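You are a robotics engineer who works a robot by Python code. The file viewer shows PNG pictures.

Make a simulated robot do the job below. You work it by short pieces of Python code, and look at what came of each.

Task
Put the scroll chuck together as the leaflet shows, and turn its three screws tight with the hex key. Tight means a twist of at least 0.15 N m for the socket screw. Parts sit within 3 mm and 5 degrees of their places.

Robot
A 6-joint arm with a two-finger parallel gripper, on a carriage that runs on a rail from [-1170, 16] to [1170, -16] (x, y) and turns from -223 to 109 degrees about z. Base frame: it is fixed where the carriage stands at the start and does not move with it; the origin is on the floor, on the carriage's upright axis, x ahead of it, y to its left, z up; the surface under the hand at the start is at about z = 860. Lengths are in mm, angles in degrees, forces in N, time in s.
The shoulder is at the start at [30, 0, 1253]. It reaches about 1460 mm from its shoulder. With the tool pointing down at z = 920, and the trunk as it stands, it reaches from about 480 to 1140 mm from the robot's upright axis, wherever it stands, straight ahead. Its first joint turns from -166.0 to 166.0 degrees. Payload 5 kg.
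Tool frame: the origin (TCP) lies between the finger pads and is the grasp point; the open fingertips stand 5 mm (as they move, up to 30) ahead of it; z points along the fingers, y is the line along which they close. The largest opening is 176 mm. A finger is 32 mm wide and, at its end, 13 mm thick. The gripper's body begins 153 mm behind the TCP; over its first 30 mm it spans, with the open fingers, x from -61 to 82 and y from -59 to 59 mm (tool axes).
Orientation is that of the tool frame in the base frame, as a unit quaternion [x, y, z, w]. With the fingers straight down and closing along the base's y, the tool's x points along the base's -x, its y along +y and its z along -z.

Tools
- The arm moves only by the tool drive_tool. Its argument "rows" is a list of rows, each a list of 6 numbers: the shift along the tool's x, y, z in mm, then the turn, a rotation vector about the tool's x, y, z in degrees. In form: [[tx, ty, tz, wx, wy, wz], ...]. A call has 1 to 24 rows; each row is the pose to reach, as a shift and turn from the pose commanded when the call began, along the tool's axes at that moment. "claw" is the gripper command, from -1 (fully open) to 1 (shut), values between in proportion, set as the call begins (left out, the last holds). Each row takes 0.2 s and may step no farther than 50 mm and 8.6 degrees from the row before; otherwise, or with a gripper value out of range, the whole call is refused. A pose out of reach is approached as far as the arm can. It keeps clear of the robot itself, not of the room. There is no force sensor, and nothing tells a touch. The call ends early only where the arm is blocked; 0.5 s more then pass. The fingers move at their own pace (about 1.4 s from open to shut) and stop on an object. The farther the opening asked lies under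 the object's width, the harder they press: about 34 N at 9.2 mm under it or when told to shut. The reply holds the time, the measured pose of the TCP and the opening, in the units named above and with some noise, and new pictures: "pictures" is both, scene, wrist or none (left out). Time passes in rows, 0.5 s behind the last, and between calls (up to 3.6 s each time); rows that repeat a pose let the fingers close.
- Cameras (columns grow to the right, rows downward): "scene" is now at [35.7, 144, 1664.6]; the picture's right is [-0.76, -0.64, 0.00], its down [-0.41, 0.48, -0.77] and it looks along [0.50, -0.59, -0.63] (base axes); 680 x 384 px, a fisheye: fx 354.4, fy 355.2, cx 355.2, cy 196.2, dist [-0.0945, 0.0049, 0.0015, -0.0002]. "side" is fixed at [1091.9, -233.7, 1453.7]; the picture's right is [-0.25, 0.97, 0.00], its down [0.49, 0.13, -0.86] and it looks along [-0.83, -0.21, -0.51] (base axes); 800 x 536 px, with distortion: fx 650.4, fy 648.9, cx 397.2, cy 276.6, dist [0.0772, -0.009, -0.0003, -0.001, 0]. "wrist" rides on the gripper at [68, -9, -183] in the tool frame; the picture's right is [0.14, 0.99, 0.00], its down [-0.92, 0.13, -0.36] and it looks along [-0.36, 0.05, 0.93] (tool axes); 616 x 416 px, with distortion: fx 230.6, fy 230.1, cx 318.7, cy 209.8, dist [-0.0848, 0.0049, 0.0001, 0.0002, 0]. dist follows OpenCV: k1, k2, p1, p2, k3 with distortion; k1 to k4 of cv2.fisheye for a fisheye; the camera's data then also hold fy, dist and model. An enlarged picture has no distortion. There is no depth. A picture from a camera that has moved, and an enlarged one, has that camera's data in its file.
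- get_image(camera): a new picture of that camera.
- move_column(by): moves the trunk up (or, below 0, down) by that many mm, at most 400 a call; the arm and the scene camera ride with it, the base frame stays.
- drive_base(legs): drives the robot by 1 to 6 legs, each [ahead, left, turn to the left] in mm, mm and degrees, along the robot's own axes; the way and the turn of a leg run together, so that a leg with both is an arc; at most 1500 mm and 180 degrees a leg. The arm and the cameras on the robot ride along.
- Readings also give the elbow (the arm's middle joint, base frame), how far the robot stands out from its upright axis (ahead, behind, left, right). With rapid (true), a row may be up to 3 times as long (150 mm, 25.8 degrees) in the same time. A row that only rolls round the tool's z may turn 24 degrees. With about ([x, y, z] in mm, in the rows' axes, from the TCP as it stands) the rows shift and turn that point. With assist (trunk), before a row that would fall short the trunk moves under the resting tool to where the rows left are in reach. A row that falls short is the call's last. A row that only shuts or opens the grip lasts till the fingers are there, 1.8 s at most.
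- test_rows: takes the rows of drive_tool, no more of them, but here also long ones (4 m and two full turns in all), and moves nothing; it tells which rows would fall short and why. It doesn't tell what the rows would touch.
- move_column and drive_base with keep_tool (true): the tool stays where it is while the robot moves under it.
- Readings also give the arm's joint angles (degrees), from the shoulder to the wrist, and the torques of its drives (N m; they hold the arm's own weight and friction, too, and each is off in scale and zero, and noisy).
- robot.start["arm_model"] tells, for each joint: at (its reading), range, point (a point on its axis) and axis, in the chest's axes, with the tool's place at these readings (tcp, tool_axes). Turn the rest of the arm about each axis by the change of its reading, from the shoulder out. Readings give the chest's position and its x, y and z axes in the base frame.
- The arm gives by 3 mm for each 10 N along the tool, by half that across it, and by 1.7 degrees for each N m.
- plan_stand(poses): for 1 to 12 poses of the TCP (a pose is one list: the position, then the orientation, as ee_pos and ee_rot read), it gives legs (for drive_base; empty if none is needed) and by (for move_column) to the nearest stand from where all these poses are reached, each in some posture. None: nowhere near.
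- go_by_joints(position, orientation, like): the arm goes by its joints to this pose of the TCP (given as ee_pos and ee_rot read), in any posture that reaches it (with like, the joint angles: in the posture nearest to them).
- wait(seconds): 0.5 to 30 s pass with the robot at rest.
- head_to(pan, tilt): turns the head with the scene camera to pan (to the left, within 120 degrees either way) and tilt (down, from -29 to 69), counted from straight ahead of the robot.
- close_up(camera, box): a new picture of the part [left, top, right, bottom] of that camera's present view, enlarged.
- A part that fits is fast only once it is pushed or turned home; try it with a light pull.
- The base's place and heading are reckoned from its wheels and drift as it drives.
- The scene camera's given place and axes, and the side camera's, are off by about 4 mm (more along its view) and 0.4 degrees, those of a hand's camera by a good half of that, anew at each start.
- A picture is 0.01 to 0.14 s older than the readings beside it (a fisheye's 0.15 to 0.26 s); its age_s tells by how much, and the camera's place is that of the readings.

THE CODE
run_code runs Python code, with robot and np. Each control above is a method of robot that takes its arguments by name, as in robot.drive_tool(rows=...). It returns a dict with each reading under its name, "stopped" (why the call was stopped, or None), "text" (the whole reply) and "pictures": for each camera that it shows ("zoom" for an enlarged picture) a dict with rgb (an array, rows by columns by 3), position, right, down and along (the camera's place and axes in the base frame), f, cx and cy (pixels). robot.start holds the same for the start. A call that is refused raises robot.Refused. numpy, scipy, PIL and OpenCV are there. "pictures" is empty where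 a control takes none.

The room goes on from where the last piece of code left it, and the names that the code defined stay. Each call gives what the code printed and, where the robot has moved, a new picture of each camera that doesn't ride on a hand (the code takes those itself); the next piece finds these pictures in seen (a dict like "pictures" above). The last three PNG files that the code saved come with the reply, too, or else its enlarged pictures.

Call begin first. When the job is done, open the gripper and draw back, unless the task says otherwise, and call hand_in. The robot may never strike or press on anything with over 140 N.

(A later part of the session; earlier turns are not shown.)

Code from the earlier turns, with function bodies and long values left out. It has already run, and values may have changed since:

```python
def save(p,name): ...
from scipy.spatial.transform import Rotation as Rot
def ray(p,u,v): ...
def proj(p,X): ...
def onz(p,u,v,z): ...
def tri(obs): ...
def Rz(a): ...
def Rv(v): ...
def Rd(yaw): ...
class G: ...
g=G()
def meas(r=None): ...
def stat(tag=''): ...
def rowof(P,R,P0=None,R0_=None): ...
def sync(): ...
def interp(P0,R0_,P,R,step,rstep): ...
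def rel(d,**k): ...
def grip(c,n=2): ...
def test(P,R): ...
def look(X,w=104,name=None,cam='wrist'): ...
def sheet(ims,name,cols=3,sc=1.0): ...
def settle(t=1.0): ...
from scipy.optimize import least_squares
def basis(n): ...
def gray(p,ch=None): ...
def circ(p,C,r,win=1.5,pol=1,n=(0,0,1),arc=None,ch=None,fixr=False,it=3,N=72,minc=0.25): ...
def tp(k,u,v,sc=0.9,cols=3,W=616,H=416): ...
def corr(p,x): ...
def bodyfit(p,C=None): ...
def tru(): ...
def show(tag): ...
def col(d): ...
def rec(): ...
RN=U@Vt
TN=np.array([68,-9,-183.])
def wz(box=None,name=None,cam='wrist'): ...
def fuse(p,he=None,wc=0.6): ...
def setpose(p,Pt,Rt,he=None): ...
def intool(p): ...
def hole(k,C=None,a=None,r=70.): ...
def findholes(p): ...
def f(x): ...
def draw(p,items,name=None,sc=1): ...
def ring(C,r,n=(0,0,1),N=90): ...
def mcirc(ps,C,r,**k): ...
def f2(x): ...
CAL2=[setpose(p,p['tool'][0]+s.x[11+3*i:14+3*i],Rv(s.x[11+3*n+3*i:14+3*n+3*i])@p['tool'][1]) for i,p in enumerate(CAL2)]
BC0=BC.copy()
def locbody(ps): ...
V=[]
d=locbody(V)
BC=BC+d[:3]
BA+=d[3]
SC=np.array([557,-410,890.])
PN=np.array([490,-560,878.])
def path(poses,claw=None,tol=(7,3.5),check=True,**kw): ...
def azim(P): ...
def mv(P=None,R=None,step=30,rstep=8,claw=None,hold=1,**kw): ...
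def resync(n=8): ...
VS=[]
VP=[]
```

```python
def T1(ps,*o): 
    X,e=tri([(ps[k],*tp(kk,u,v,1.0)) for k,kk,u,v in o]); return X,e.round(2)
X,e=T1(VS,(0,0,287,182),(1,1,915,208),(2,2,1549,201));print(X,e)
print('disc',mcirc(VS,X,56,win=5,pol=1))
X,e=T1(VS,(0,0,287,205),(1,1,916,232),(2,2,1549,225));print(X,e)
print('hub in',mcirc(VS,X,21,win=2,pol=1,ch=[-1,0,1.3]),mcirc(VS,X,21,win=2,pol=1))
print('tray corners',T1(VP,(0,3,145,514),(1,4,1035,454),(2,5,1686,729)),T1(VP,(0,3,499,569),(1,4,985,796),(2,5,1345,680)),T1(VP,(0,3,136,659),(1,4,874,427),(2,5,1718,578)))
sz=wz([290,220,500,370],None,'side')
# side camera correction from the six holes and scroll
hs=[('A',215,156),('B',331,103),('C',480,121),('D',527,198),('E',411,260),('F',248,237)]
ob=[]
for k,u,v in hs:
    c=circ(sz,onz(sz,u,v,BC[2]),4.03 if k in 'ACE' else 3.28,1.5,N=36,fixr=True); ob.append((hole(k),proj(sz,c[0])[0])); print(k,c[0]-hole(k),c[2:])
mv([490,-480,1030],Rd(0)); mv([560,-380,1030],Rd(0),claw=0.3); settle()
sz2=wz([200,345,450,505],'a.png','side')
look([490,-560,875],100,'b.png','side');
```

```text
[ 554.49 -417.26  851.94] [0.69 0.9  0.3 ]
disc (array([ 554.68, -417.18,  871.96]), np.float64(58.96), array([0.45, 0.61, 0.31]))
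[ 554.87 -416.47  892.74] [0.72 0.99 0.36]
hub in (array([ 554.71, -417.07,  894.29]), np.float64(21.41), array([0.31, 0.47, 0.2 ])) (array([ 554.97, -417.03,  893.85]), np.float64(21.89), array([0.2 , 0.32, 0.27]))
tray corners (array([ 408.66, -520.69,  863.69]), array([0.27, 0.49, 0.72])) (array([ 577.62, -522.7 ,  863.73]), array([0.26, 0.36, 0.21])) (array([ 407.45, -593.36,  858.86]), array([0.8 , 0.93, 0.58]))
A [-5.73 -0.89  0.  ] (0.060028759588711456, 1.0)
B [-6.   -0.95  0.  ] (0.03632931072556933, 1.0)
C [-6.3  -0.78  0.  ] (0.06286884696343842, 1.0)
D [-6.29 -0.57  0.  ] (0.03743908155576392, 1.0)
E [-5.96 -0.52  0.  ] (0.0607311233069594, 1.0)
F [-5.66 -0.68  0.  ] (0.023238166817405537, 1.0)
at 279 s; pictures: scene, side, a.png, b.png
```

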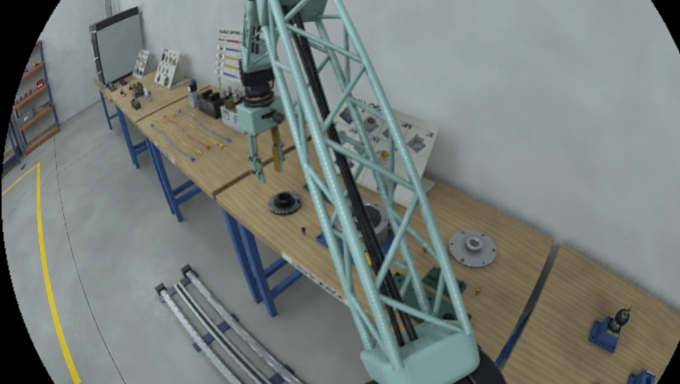

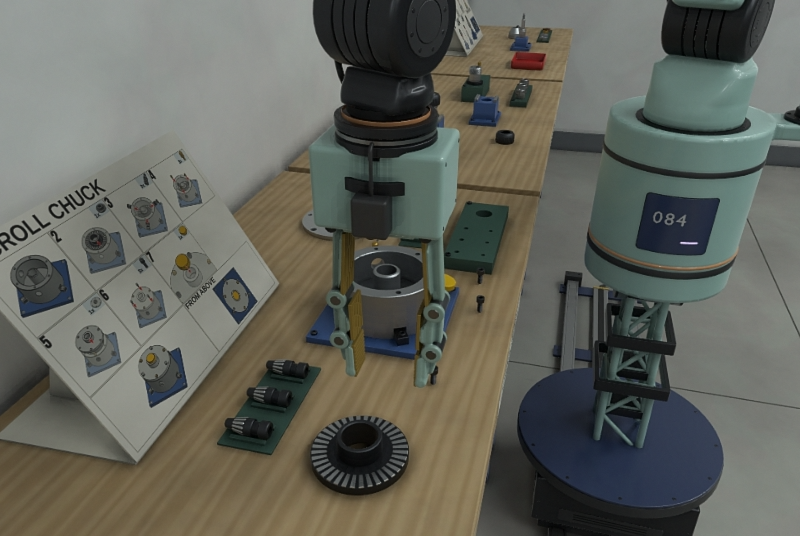

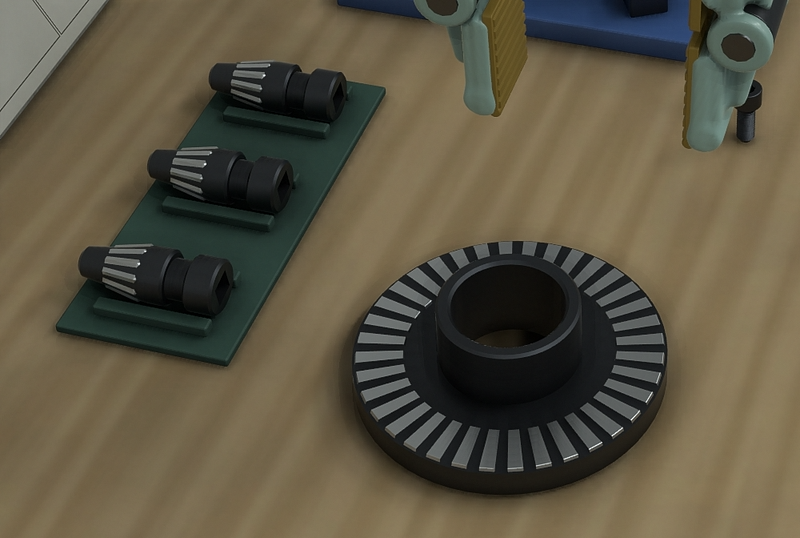

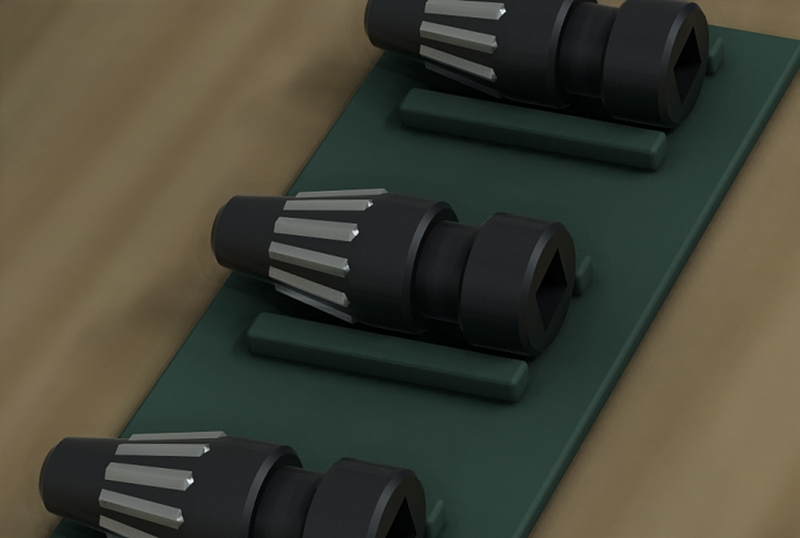

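```python
SC=np.array([554.7,-417.1,872.])
c=circ(sz2,onz(sz2,509,303,894),21.5,2,pol=1); print(c)
obs=[(sz,X,uv,0.15) for X,uv in ob]+[(sz2,np.array([554.8,-417.1,894.]),proj(sz2,c[0])[0],1.0),(sz2,np.array([408.6,-520.7,863]),np.array([386,87]),1.0),(sz2,np.array([577.6,-522.7,863]),np.array([229,361]),1.0)]
def f(x):
    out=[]
    for p,X,uv,sg in obs:
        c=corr(p,x); out+=list((proj(c,X)[0]-uv)*((X-c['position'])@c['along'])/c['f']/sg)
    return np.r_[out,x[:3]/[3,3,6],x[3:]/0.3]
s=least_squares(f,np.zeros(6));print(s.x,s.fun);SE=s.x.copy()
_wz2=wz
def wz(box=None,name=None,cam='wrist'):
    p=_wz2(box,name,cam)
    return corr(p,SE) if cam=='side' else p
sz=corr(sz,SE);sz2=corr(sz2,SE)
FI={}
def gap(w,n=2): return grip(1-w/88,n)
def tlook(X,w=104,name=None):
    return look(g.P+g.R@np.array(X,float),w,name)
ims=[];ims2=[]
for w in (54,24,12):
    gap(w,3); p=tlook([0,0,20],104); ps=look(g.P+[0,0,-10],90,None,'side'); FI[w]=(p,ps); h=g.r['finger_gap']/2
    it=[np.array([[x,sy*h,z] for x in np.linspace(-16,16,17)]+[[sx*16,sy*h,zz] for sx in (-1,1) for zz in np.linspace(z-36,z,19)]) for sy in (-1,1) for z in (30,)]
    ims.append(draw(intool(p),it)); ims2.append(draw(ps,[p['tool'][0]+i@p['tool'][1].T for i in it])); print(g.r['finger_gap'])
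sheet(ims,'a.png',3,1);sheet(ims2,'b.png',3,0.8)
```

```text
(array([ 548.56, -417.83,  894.  ]), np.float64(21.403785227844022), 0.046393354280013455, 0.8888888888888888)
[-1.72  2.68 -2.96 -0.02  0.05  0.13] [ 0.32  0.11  0.25 -0.17 -0.12 -0.2  -0.31 -0.02 -0.23  0.07  0.19  0.05  0.5   0.87 -0.74  0.51 -0.68 -0.12 -0.57  0.89 -0.49 -0.07  0.18  0.43]
53.6
23.9
11.5
at 283 s; pictures: scene, side, a.png, b.png
```

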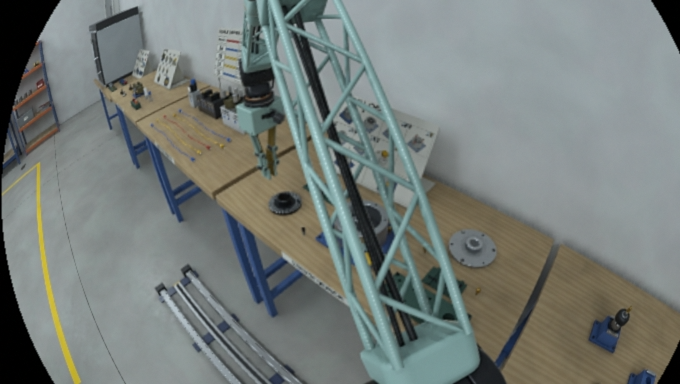

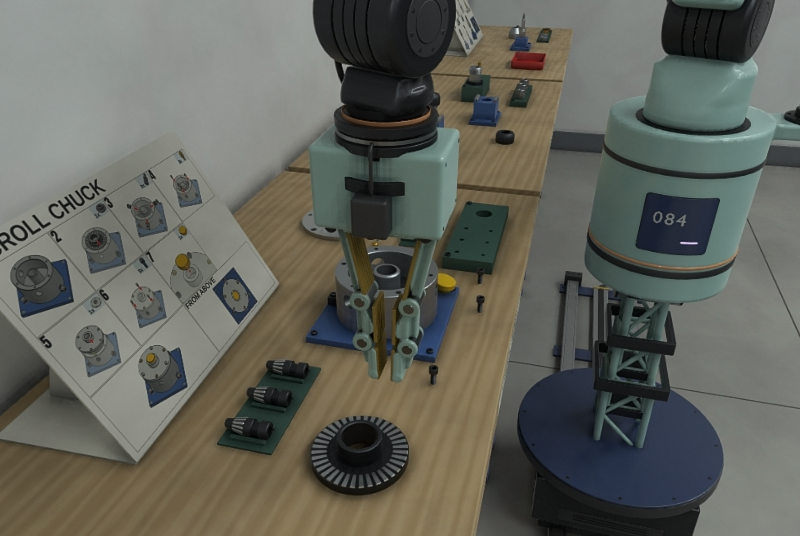

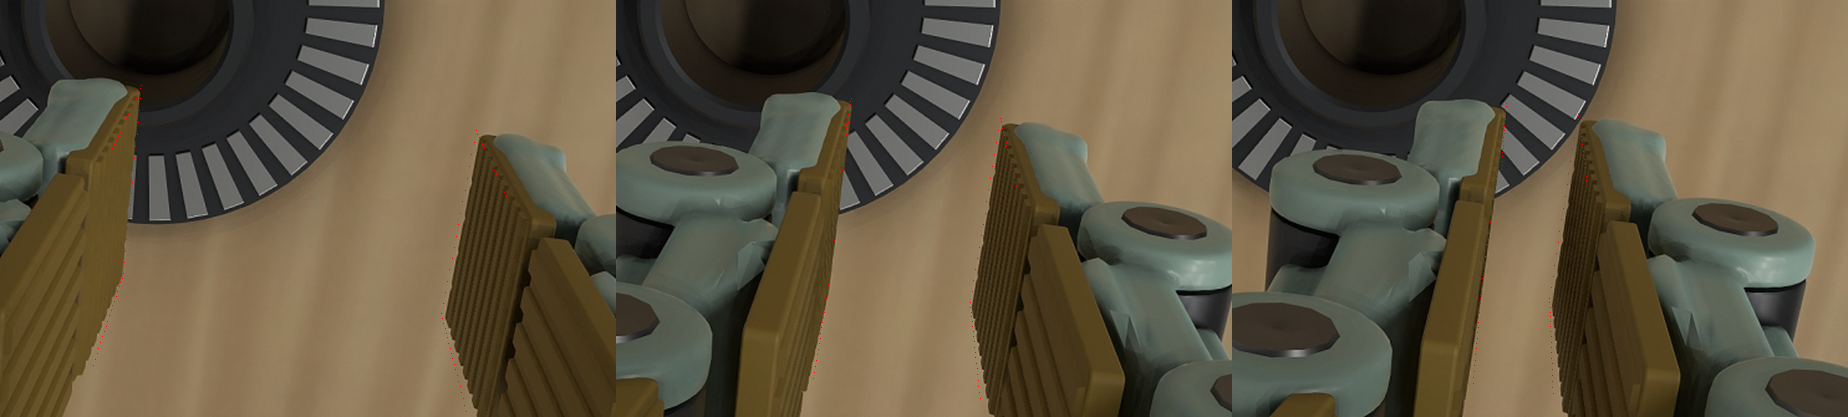

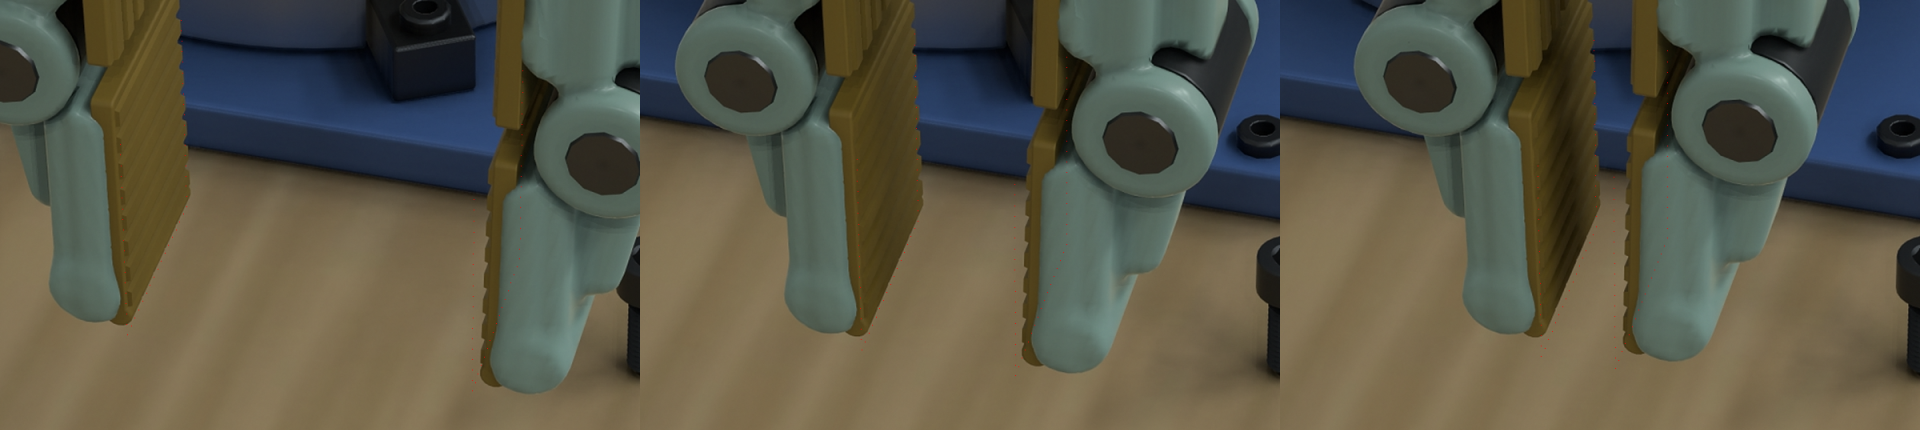

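```python
def tipz(w): return 30-(82-np.sqrt(82**2-(w/2-29)**2))
print('floor',mcirc([CAL2[i] for i in (2,3,11,1,0)],BC0-[0,0,55],60,win=3,pol=-1,arc=[(0,360)]))
gap(76)
mv([SC[0],SC[1],960],Rd(-30)); mv([SC[0],SC[1],925],step=12); settle(); stat()
p=look(SC+[0,0,10],230); c=circ(p,SC,59,2,pol=1); c2=circ(p,SC+[0,0,22],21.5,2,pol=1); print(c,c2)
save(p,'a.png'); ps=look(SC+[0,0,25],150,None,'side')
draw(ps,[ring(SC,59),ring(SC+[0,0,22],27),ring(SC+[0,0,-12],59),ring(SC,27)],'b.png');
```

```text
floor (array([ 253.78, -463.81,  900.52]), np.float64(59.82), array([0.08, 0.08]))
 P [ 555.7 -418.1  927.7] err [ 1.  -1.   2.7] rerr [-0.25 -0.05 -0.02] gap 76.2 q [27.9, 54.0, 0.0, 86.9, -0.5, 38.9, 2.1] stop None
(array([ 554.96, -415.76,  872.  ]), np.float64(58.68481307551073), 0.25242356903534713, 0.2361111111111111) (array([ 554.64, -416.96,  894.  ]), np.float64(23.405136903885634), 0.3781965756278751, 0.2777777777777778)
at 288 s; pictures: scene, side, a.png, b.png
```

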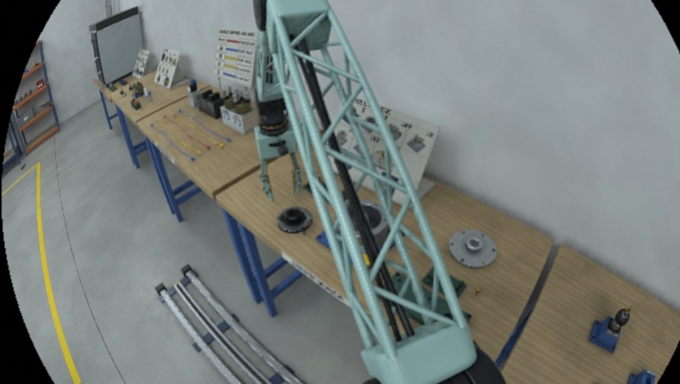

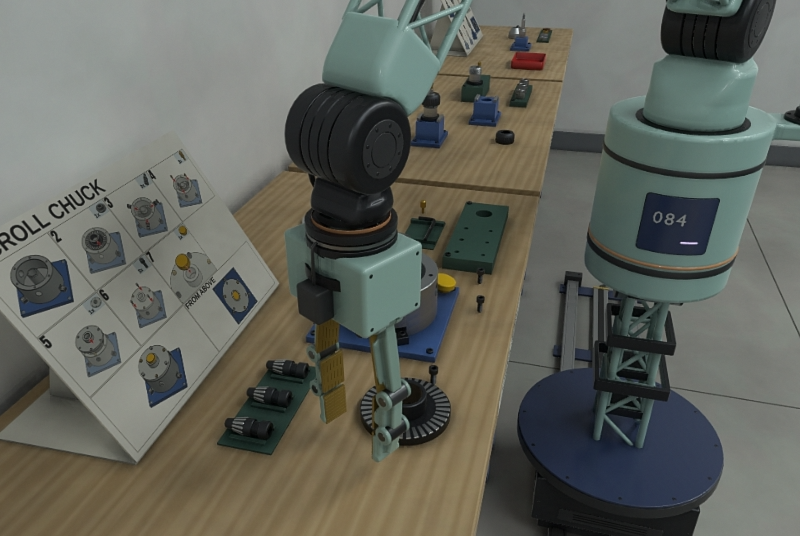

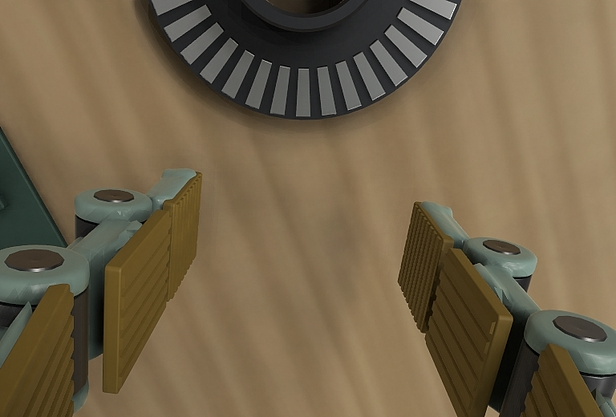

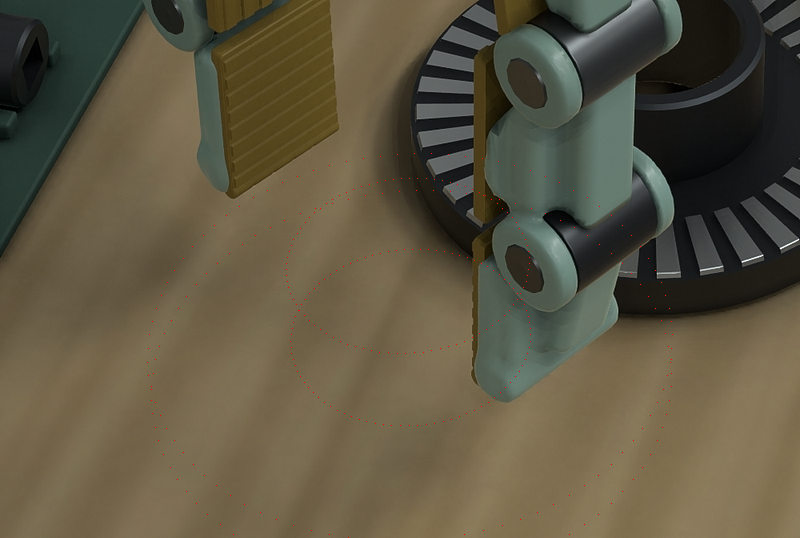

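```python
mv([SC[0],SC[1],990]); 
X=onz(ps,660,55,894); print(X)
mv([X[0],X[1],990]); settle(); stat()
p=look([X[0],X[1],880],220); c=circ(p,[X[0],X[1],872],59,6,pol=1,it=5); print(c); 
c2=circ(p,c[0]+[0,0,22],21.5,2,pol=1); print(c2)
SC=c[0].copy()
draw(p,[ring(SC,59),ring(SC+[0,0,22],27)],'a.png'); ps=look(SC+[0,0,25],150,None,'side')
draw(ps,[ring(SC,59),ring(SC+[0,0,22],27),ring(SC+[0,0,-12],59),ring(SC,27)],'b.png');
```

```text
[ 473.83 -378.66  894.  ]
 P [ 474.1 -376.6  989.3] err [ 0.3  2.1 -0.7] rerr [ 0.03  0.11 -0.02] gap 76.2 q [28.2, 44.5, 0.0, 100.6, -0.2, 34.9, 1.6] stop None
(array([ 468.74, -383.23,  872.  ]), np.float64(58.016183717885404), 0.12286948636337769, 0.4166666666666667)
(array([ 468.1 , -383.12,  894.  ]), np.float64(22.76039379117085), 0.01604058845312295, 0.7222222222222222)
at 292 s; pictures: scene, side, a.png, b.png
```

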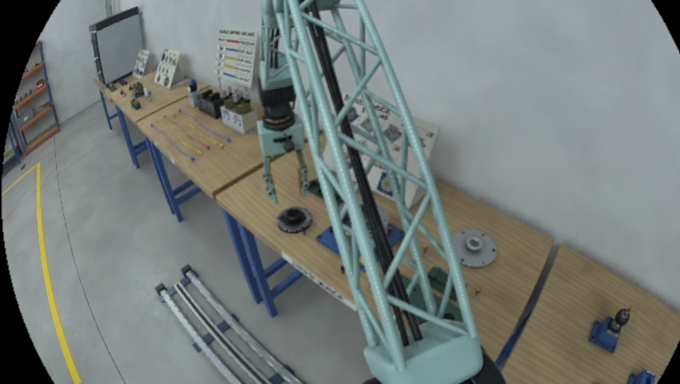

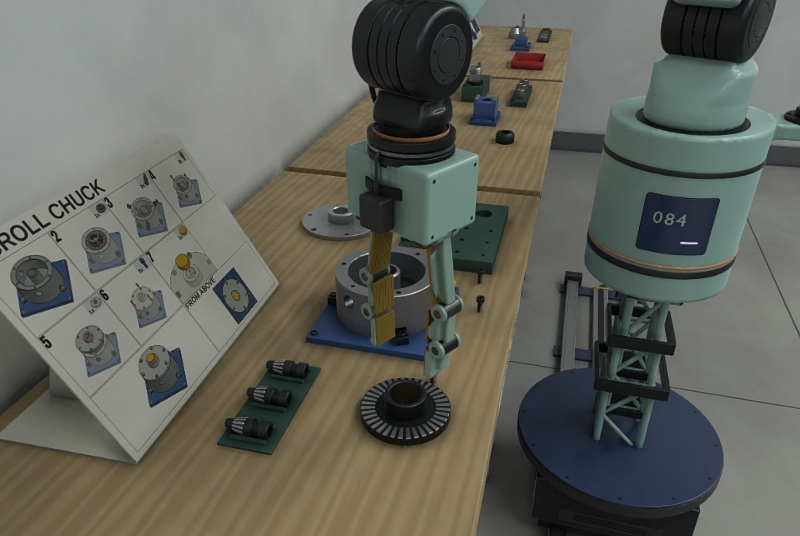

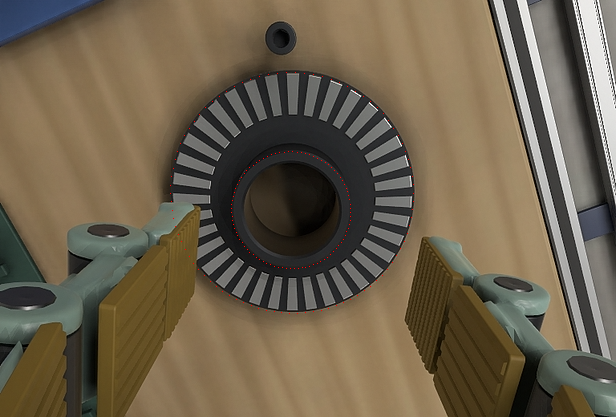

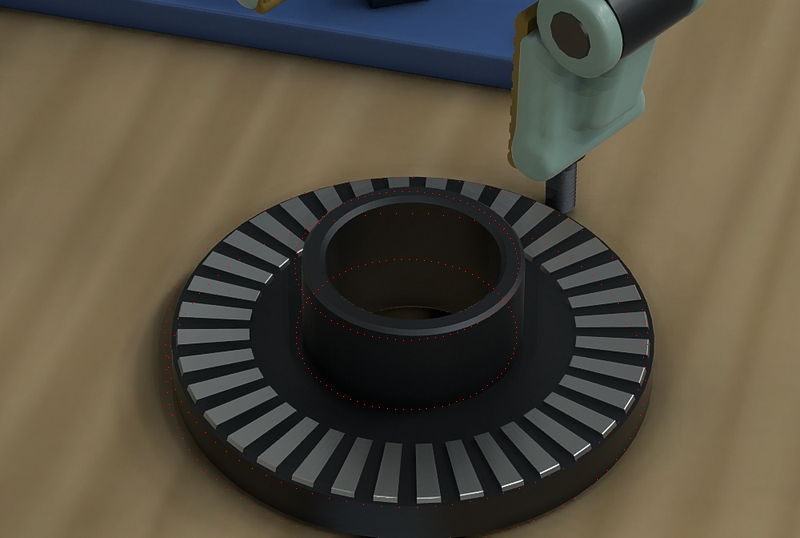

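```python
c=circ(p,SC,59,3,pol=1,it=4,ch=[1,0,-1],arc=[(0,200),(290,360)]); print(c); SC=c[0].copy()
mv([SC[0],SC[1],930],step=12); settle(); stat()
p=look(SC+[0,0,10],230); c=circ(p,SC,59,3,pol=1,ch=[1,0,-1],arc=[(110,190),(300,360)],fixr=True); c2=circ(p,SC+[0,0,22],22.7,2,pol=1); print(c,c2)
draw(p,[ring(SC,59),ring(SC+[0,0,22],27)],'a.png'); ps=look(SC+[0,0,25],150,None,'side')
draw(ps,[ring(SC,59),ring(SC+[0,0,22],27),ring(SC+[0,0,-12],59),ring(SC,27)],'b.png');
```

```text
(array([ 467.63, -382.88,  872.  ]), np.float64(59.04453608566095), 0.02328028510514457, 1.0)
 P [ 467.8 -381.5  932.6] err [0.2 1.4 2.6] rerr [ 0.03  0.11 -0.02] gap 76.2 q [28.6, 48.4, 0.0, 101.4, -0.3, 30.2, 1.2] stop None
(array([ 468.04, -381.62,  872.  ]), 59, 0.019931378917338094, 1.0) (array([ 468.59, -381.88,  894.  ]), np.float64(22.809561597209775), 0.023322660674100604, 0.7916666666666666)
at 295 s; pictures: scene, side, a.png, b.png
```

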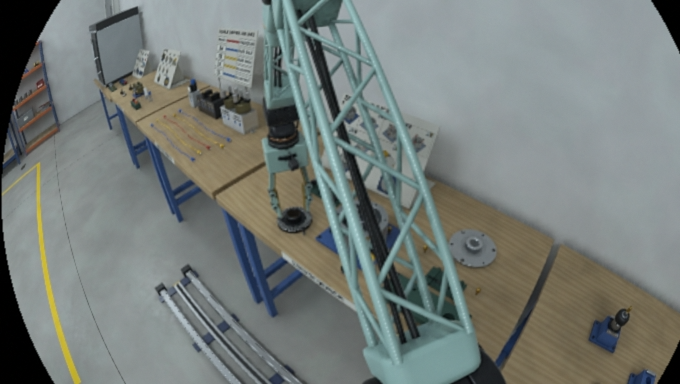

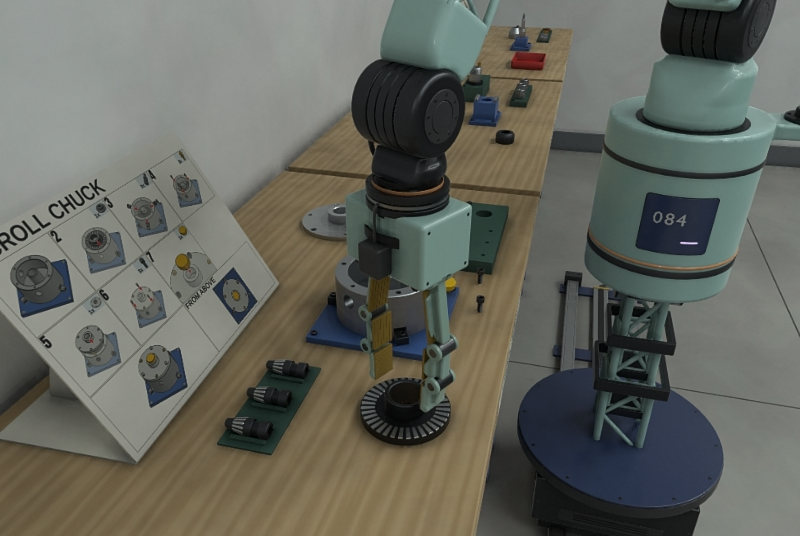

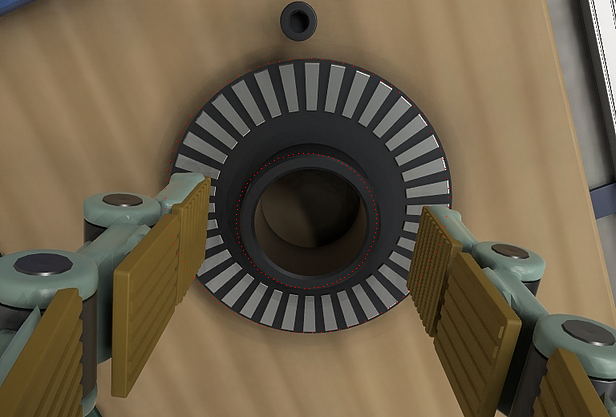

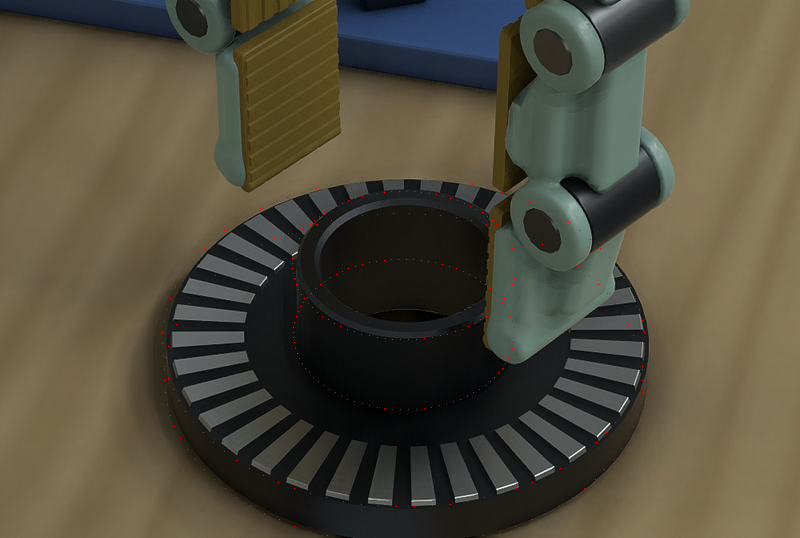

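```python
def torq(n=4):
    L=[]
    for i in range(n): settle(0.5); L.append(g.r['joint torques'])
    return np.mean(L,0).round(2)
mv([468.0,-382.0,906],step=8); settle(); stat(); print(torq())
gap(62); gap(52); grip(1); stat('closed')
rel([1,0,8],step=4); rel([8,-4,40],step=10); settle(); stat('lifted'); print(torq())
p=tlook([0,0,30],260); pt=intool(p)
c=circ(pt,[0,0,35],59,4,pol=1,ch=[1,0,-1],arc=[(-60,60),(130,230)],it=4); print(c)
draw(pt,[ring(c[0],59)],'a.png'); look(g.P+[0,0,-25],150,'b.png','side');
```

```text
P [ 468.6 -382.   908.6] err [0.6 0.  2.6] rerr [ 0.03  0.11 -0.02] gap 76.2 q [28.7, 50.1, 0.0, 101.4, -0.3, 28.5, 1.2] stop None
[  0.74 -63.5    1.88 -11.58  -0.01  -0.86  -0.3 ]
closed P [ 468.4 -382.1  908.7] err [ 0.4 -0.1  2.7] rerr [-0.19  0.17 -0.02] gap 53.7 q [28.6, 50.1, 0.0, 101.4, -0.4, 28.5, 1.3] stop None
lifted P [ 476.8 -386.8  954.2] err [-0.2 -0.8  0.2] rerr [-0.08  0.14 -0.02] gap 53.7 q [28.6, 47.3, 0.0, 99.9, -0.4, 32.8, 1.4] stop None
[  0.6  -70.29   1.44 -15.65  -0.11  -1.    -0.25]
(array([ 0.94, -0.03, 35.  ]), np.float64(58.79837519844307), 0.029526225120861227, 0.8863636363636364)
at 307 s; pictures: scene, side, a.png, b.png
```

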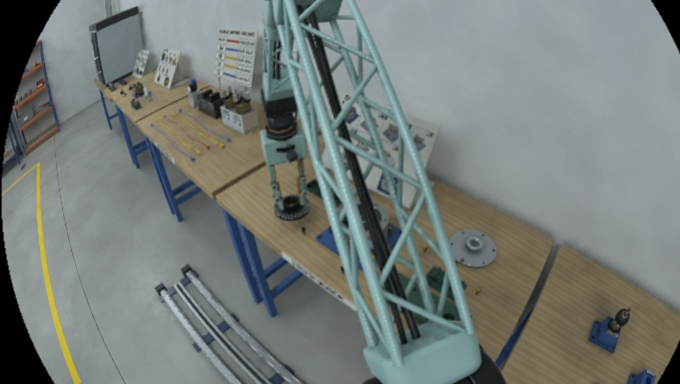

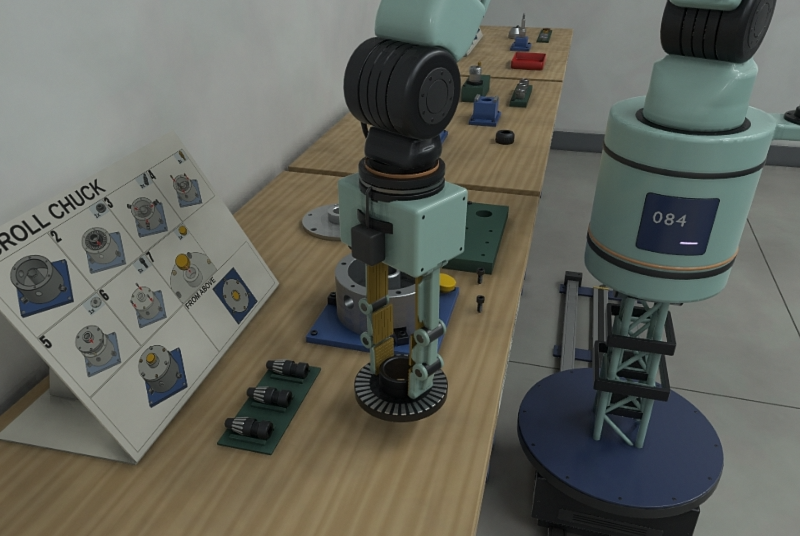

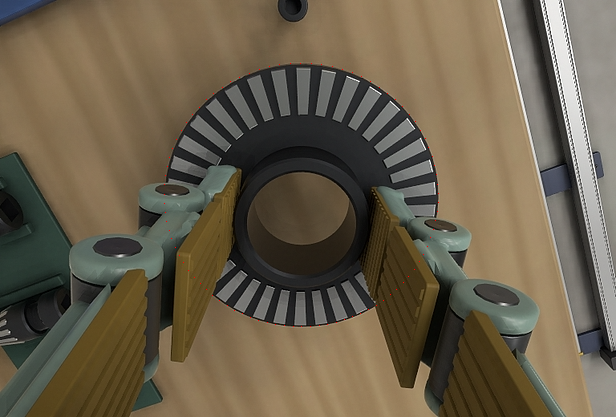

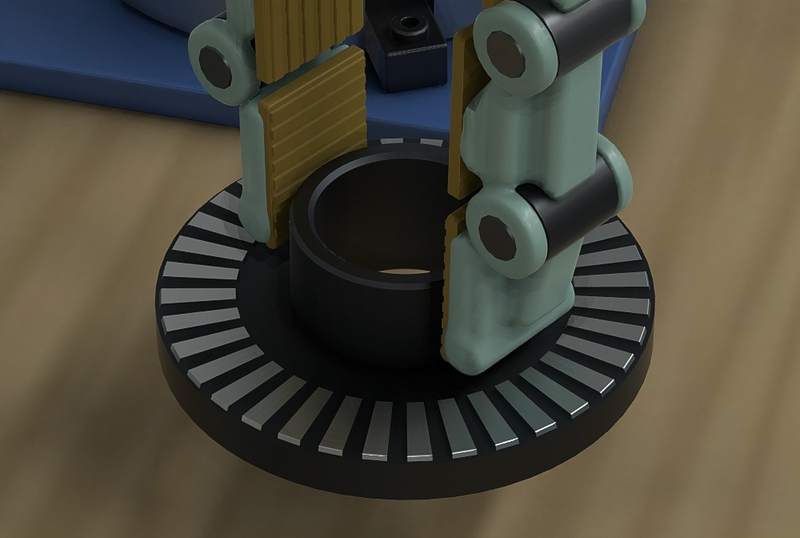

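```python
HS=np.array([0.7,0,35.8])
def bodyoff(p,ks='ABCDEF',win=2.0,verbose=True,z=0,rad=None):
    "apparent offset of the body in this picture (so true hand pose = assumed - offset)"
    hs=[]
    for k in ks:
        r0=(4.03 if k in 'ACE' else 3.28) if rad is None else rad[k]
        h=circ(p,hole(k)+[0,0,z],r0,win,it=3,N=36)
        if h[3]>0.65 and abs(h[1]-r0)<0.35: hs.append((k,proj(p,h[0])[0]))
    if not hs: return None
    def ff(x): return np.r_[np.concatenate([(proj(p,hole(k)+[0,0,z]+x)[0]-uv)/0.2 for k,uv in hs]),x[2]/1.0]
    s=least_squares(ff,np.zeros(3))
    if verbose: print('body offset',''.join(k for k,_ in hs),s.x,s.fun.std().round(2))
    return s.x
def anchored(p,**k):
    d=bodyoff(p,**k); return p if d is None else setpose(p,p['tool'][0]-d,p['tool'][1])
def tw(p,X): return p['tool'][0]+p['tool'][1]@np.array(X,float)
mv([477,-386,1030],step=20); R=Rd(-45)
mv(np.r_[(BC-R@HS)[:2],1030],R,step=20); rel([0,0,-27],step=8); settle(); stat()
p=anchored(look(BC,270)); print('scroll - body',tw(p,HS)-BC)
pt=intool(p); print(circ(pt,HS,59,2,pol=0,arc=[(-60,60),(130,230)],it=3))
draw(p,[ring(BC,80),ring(tw(p,HS),59)],'a.png'); look(BC+[0,0,10],160,'b.png','side');print(torq())
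```

```text
P [ 255.7 -463.8 1004.3] err [1.  0.4 1.3] rerr [ 0.    0.   -0.03] gap 53.7 q [44.0, 36.9, 0.0, 117.7, 0.0, 25.3, 0.7] stop None
body offset BCD [-0.93  0.21 -0.34] 0.2
scroll - body [ 1.36 -0.49 19.85]
(array([ 0.97, -0.25, 35.8 ]), np.float64(59.12970831480364), 0.22764790634056098, 0.4090909090909091)
[  0.43 -58.34   2.1  -12.83   0.16  -0.95  -0.22]
at 315 s; pictures: scene, side, a.png, b.png
```

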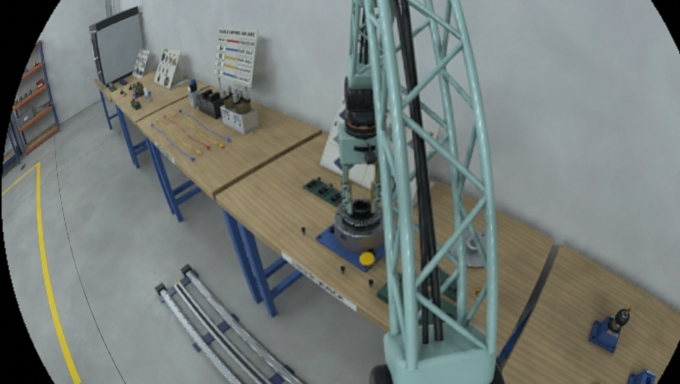

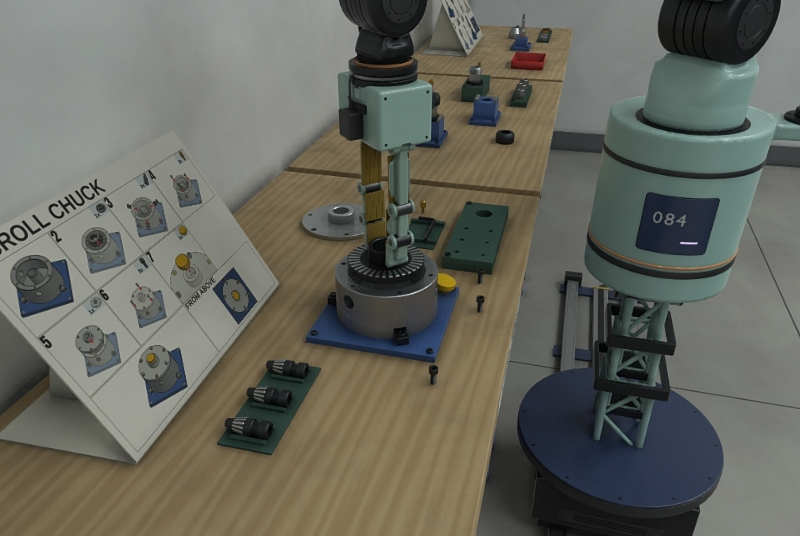

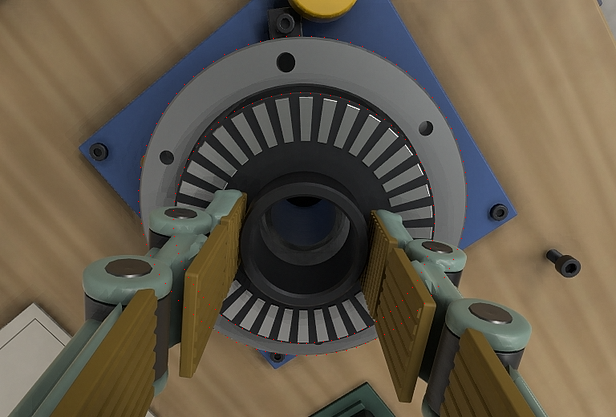

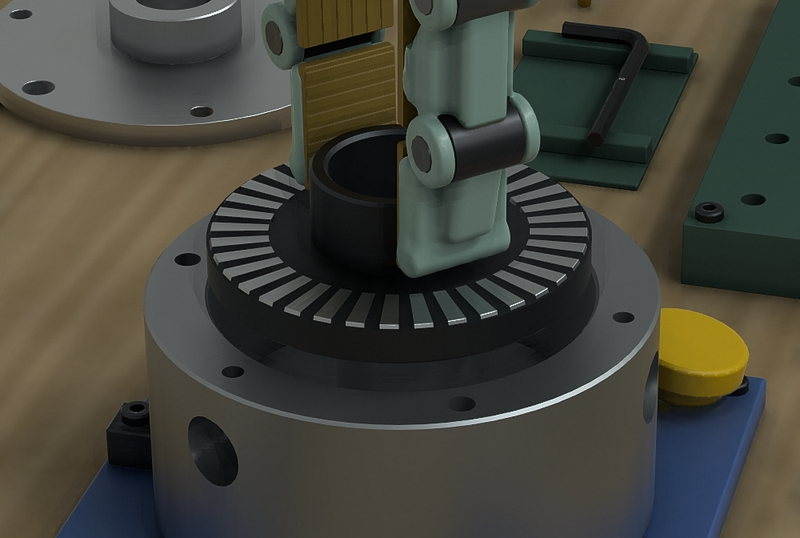

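```python
rel([-1.2,0.4,-4],hold=2); settle(0.5); p=anchored(look(BC,270)); print('scroll - body',tw(p,HS)-BC)
for dz in (-4,-4,-4,-8,-8,-8,-8):
    rel([0,0,dz],step=3,hold=2); p=anchored(look(BC,270),verbose=False); lag=p['tool'][0]-g.P
    print(g.P,'scroll - body',tw(p,HS)-BC,'lag',lag,g.r['joint torques'])
    if lag[2]>3.5: break
draw(p,[ring(BC,80),ring(tw(p,HS),59)],'a.png'); look(BC+[0,0,10],160,'b.png','side');
```

```text
body offset BCDF [-0.6   0.51 -0.5 ] 0.38
scroll - body [-0.43 -0.47 15.52]
[ 253.47 -463.77  995.  ] scroll - body [-0.36 -0.45 11.97] lag [ 0.81 -0.82  0.92] [0.04, -58.77, 1.67, -12.74, 0.17, -0.84, -0.09]
[ 253.47 -463.77  991.  ] scroll - body [-0.37  0.12  7.24] lag [ 0.83 -0.27  0.19] [1.58, -59.45, 1.9, -12.82, -0.01, -1.09, -0.26]
[ 253.47 -463.77  987.  ] scroll - body [-0.4   0.33  3.19] lag [ 0.77 -0.05  0.14] [1.58, -59.21, 1.43, -11.95, -0.13, -0.37, -0.14]
[ 253.47 -463.77  979.  ] scroll - body [-0.18  0.33 -4.22] lag [ 0.95 -0.05  0.73] [0.89, -57.78, 1.82, -12.64, -0.09, -0.73, -0.21]
[ 253.47 -463.77  971.  ] scroll - body [  0.04   0.16 -12.43] lag [ 1.17 -0.26  0.52] [2.01, -60.24, 1.29, -11.55, -0.24, -1.08, -0.39]
[ 253.47 -463.77  963.  ] scroll - body [  0.32  -0.34 -20.18] lag [ 1.52 -0.73  0.77] [0.67, -59.8, 2.54, -10.38, -0.15, -1.12, -0.33]
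[ 253.47 -463.77  955.  ] scroll - body [ -0.15   0.36 -27.51] lag [ 1.04 -0.03  1.44] [0.06, -61.54, 1.3, -10.55, 0.21, -0.48, -0.29]
at 324 s; pictures: scene, side, a.png, b.png
```

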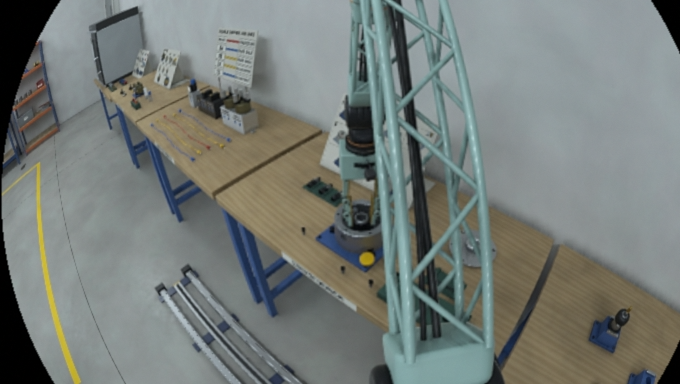

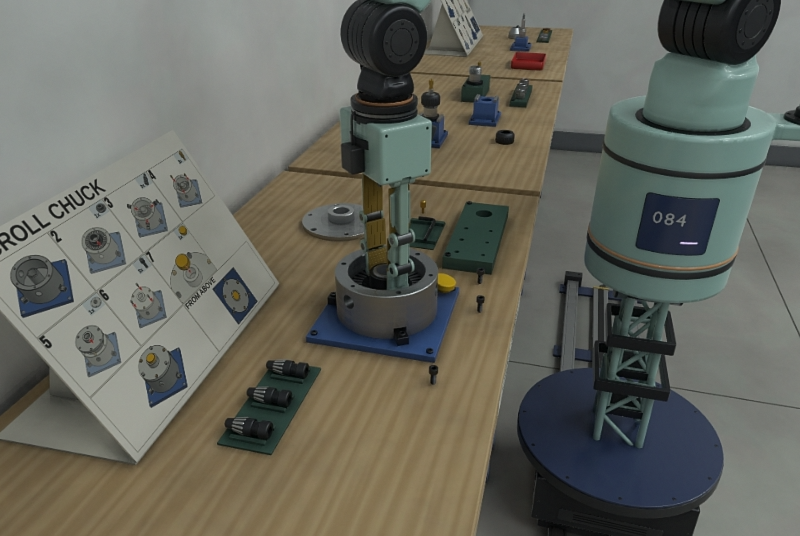

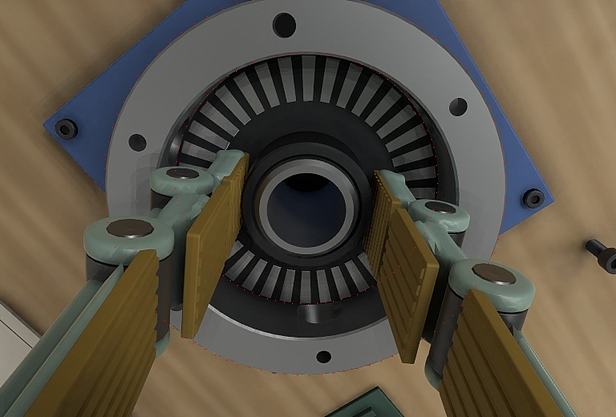

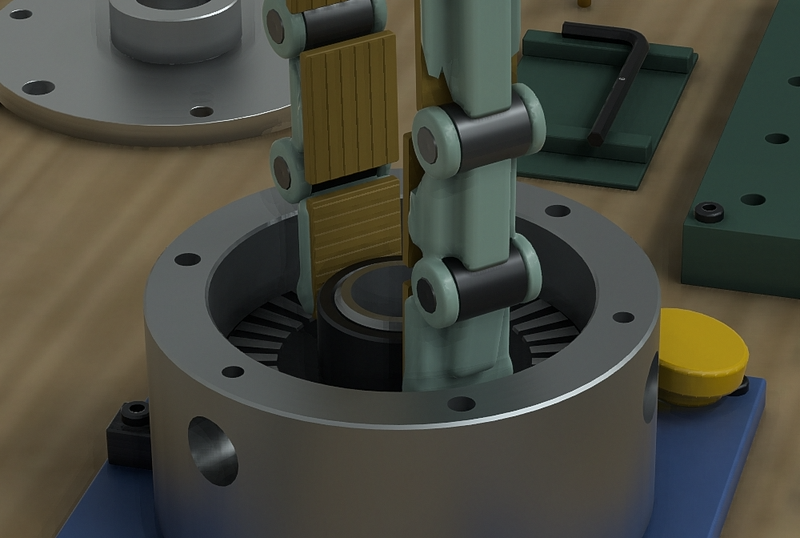

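```python
for dz in (-4,-3,-3,-2,-2,-2):
    rel([0,0,dz],step=3,hold=2); p=anchored(look(BC,270),verbose=False); lag=p['tool'][0]-g.P
    print(g.P,'scroll - body',tw(p,HS)-BC,'lag',lag,torq(2))
    if lag[2]>4.5: break
draw(p,[ring(BC,80),ring(tw(p,HS),59)],'a.png');
```

```text
[ 253.47 -463.77  951.  ] scroll - body [ -0.06   0.35 -32.  ] lag [0.96 0.12 0.95] [ -0.23 -59.16   1.66  -9.15   0.12   0.22  -0.05]
[ 253.47 -463.77  948.  ] scroll - body [ -0.15   0.33 -35.52] lag [0.94 0.07 0.43] [  0.07 -59.23   2.31  -9.25   0.08   0.13  -0.18]
[ 253.47 -463.77  945.  ] scroll - body [ -0.16   0.38 -36.23] lag [1.02 0.07 2.72] [  1.4  -55.9    0.92  -9.46   0.66  -0.55  -0.76]
[ 253.47 -463.77  943.  ] scroll - body [ -0.28   0.44 -36.19] lag [0.87 0.   4.77] [  0.28 -52.39   1.58  -7.26  -0.33  -0.92  -0.18]
at 331 s; pictures: scene, side, a.png
```

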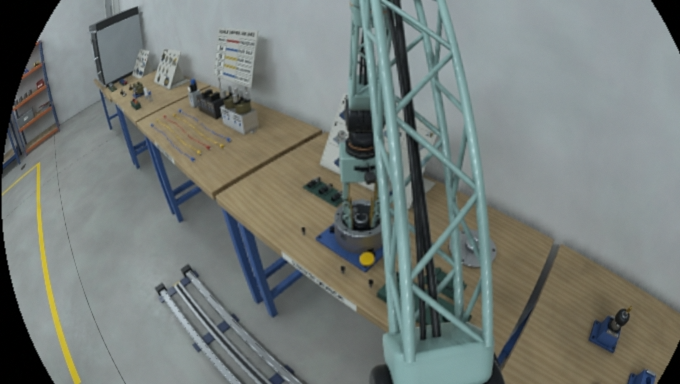

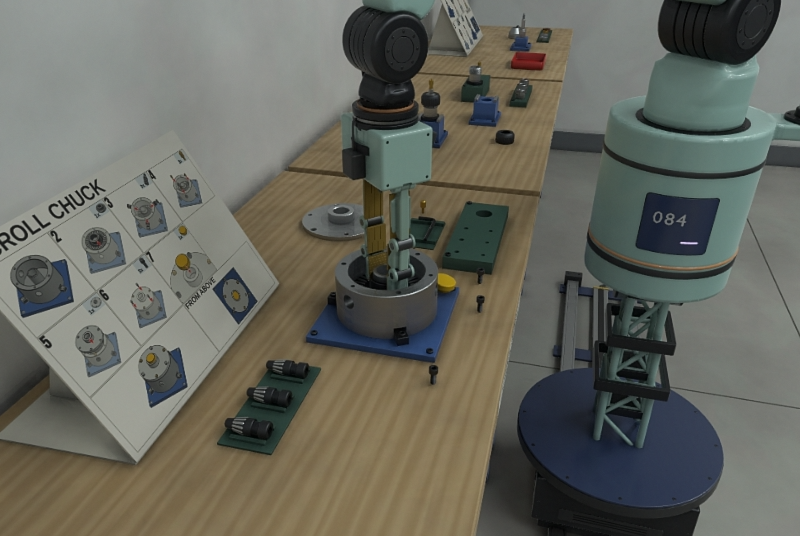

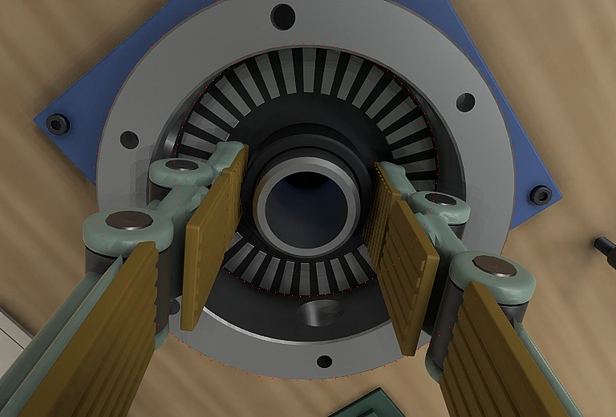

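```python
rel([0,0,3.5]); gap(58.5,3); stat(); rel([0,0,70],step=10); gap(100); settle()
p=anchored(look(BC,220)); draw(p,[ring(BC-[0,0,36.2],58),ring(BC-[0,0,14],27)],'a.png')
ps=look(BC+[55,-35,-22],70,None,'side')
def rad(a): a=np.radians(a); return np.array([np.cos(a),np.sin(a),0])
u=rad(-30+BA)
for r0 in (12,):
    c=circ(ps,BC+79.3*u-[0,0,22],r0,3,pol=1,n=u,it=4); print(c,c[0]-BC-79.3*u)
draw(ps,[ring(c[0],c[1],u)],'b.png')
gap(60)
VP2=[]
for P,yaw in (([430,-535,960],-90),([432,-535,960],0),([430,-535,960],90)):
    mv([P[0],P[1],1020],Rd(yaw)); mv(P); settle(); stat(); VP2.append(look([431,-560,875],104))
mv([430,-535,1000])
sheet(VP2,'c.png',3)
```

```text
P [ 254.  -462.4  947.2] err [0.5 1.4 0.7] rerr [ 0.04  0.11 -0.03] gap 58.1 q [44.0, 41.6, 0.0, 118.5, 0.0, 20.1, 0.7] stop None
body offset ABCDF [-0.35 -0.58 -0.54] 0.97
(array([ 322.17, -504.5 ,  924.04]), np.float64(11.338616082548713), 0.15686863550883423, 0.5416666666666666) [ -0.09  -0.15 -24.11]
 P [ 430.1 -533.   960.1] err [0.1 2.  0.1] rerr [ 0.08 -0.08  0.08] gap 60.3 q [39.0, 49.5, 0.0, 93.0, 0.0, 37.5, 50.5] stop None
 P [ 432.8 -534.6  960. ] err [0.8 0.4 0. ] rerr [-0.11  0.11 -0.11] gap 60.3 q [39.0, 49.6, 0.0, 92.5, -0.1, 37.8, -39.1] stop None
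 P [ 430.9 -536.2  960.5] err [ 0.9 -1.2  0.5] rerr [-0.   -0.32  0.  ] gap 60.3 q [39.1, 49.4, 0.0, 92.9, 0.3, 37.5, -129.7] stop None
at 352 s; pictures: scene, side, a.png, b.png, c.png
```

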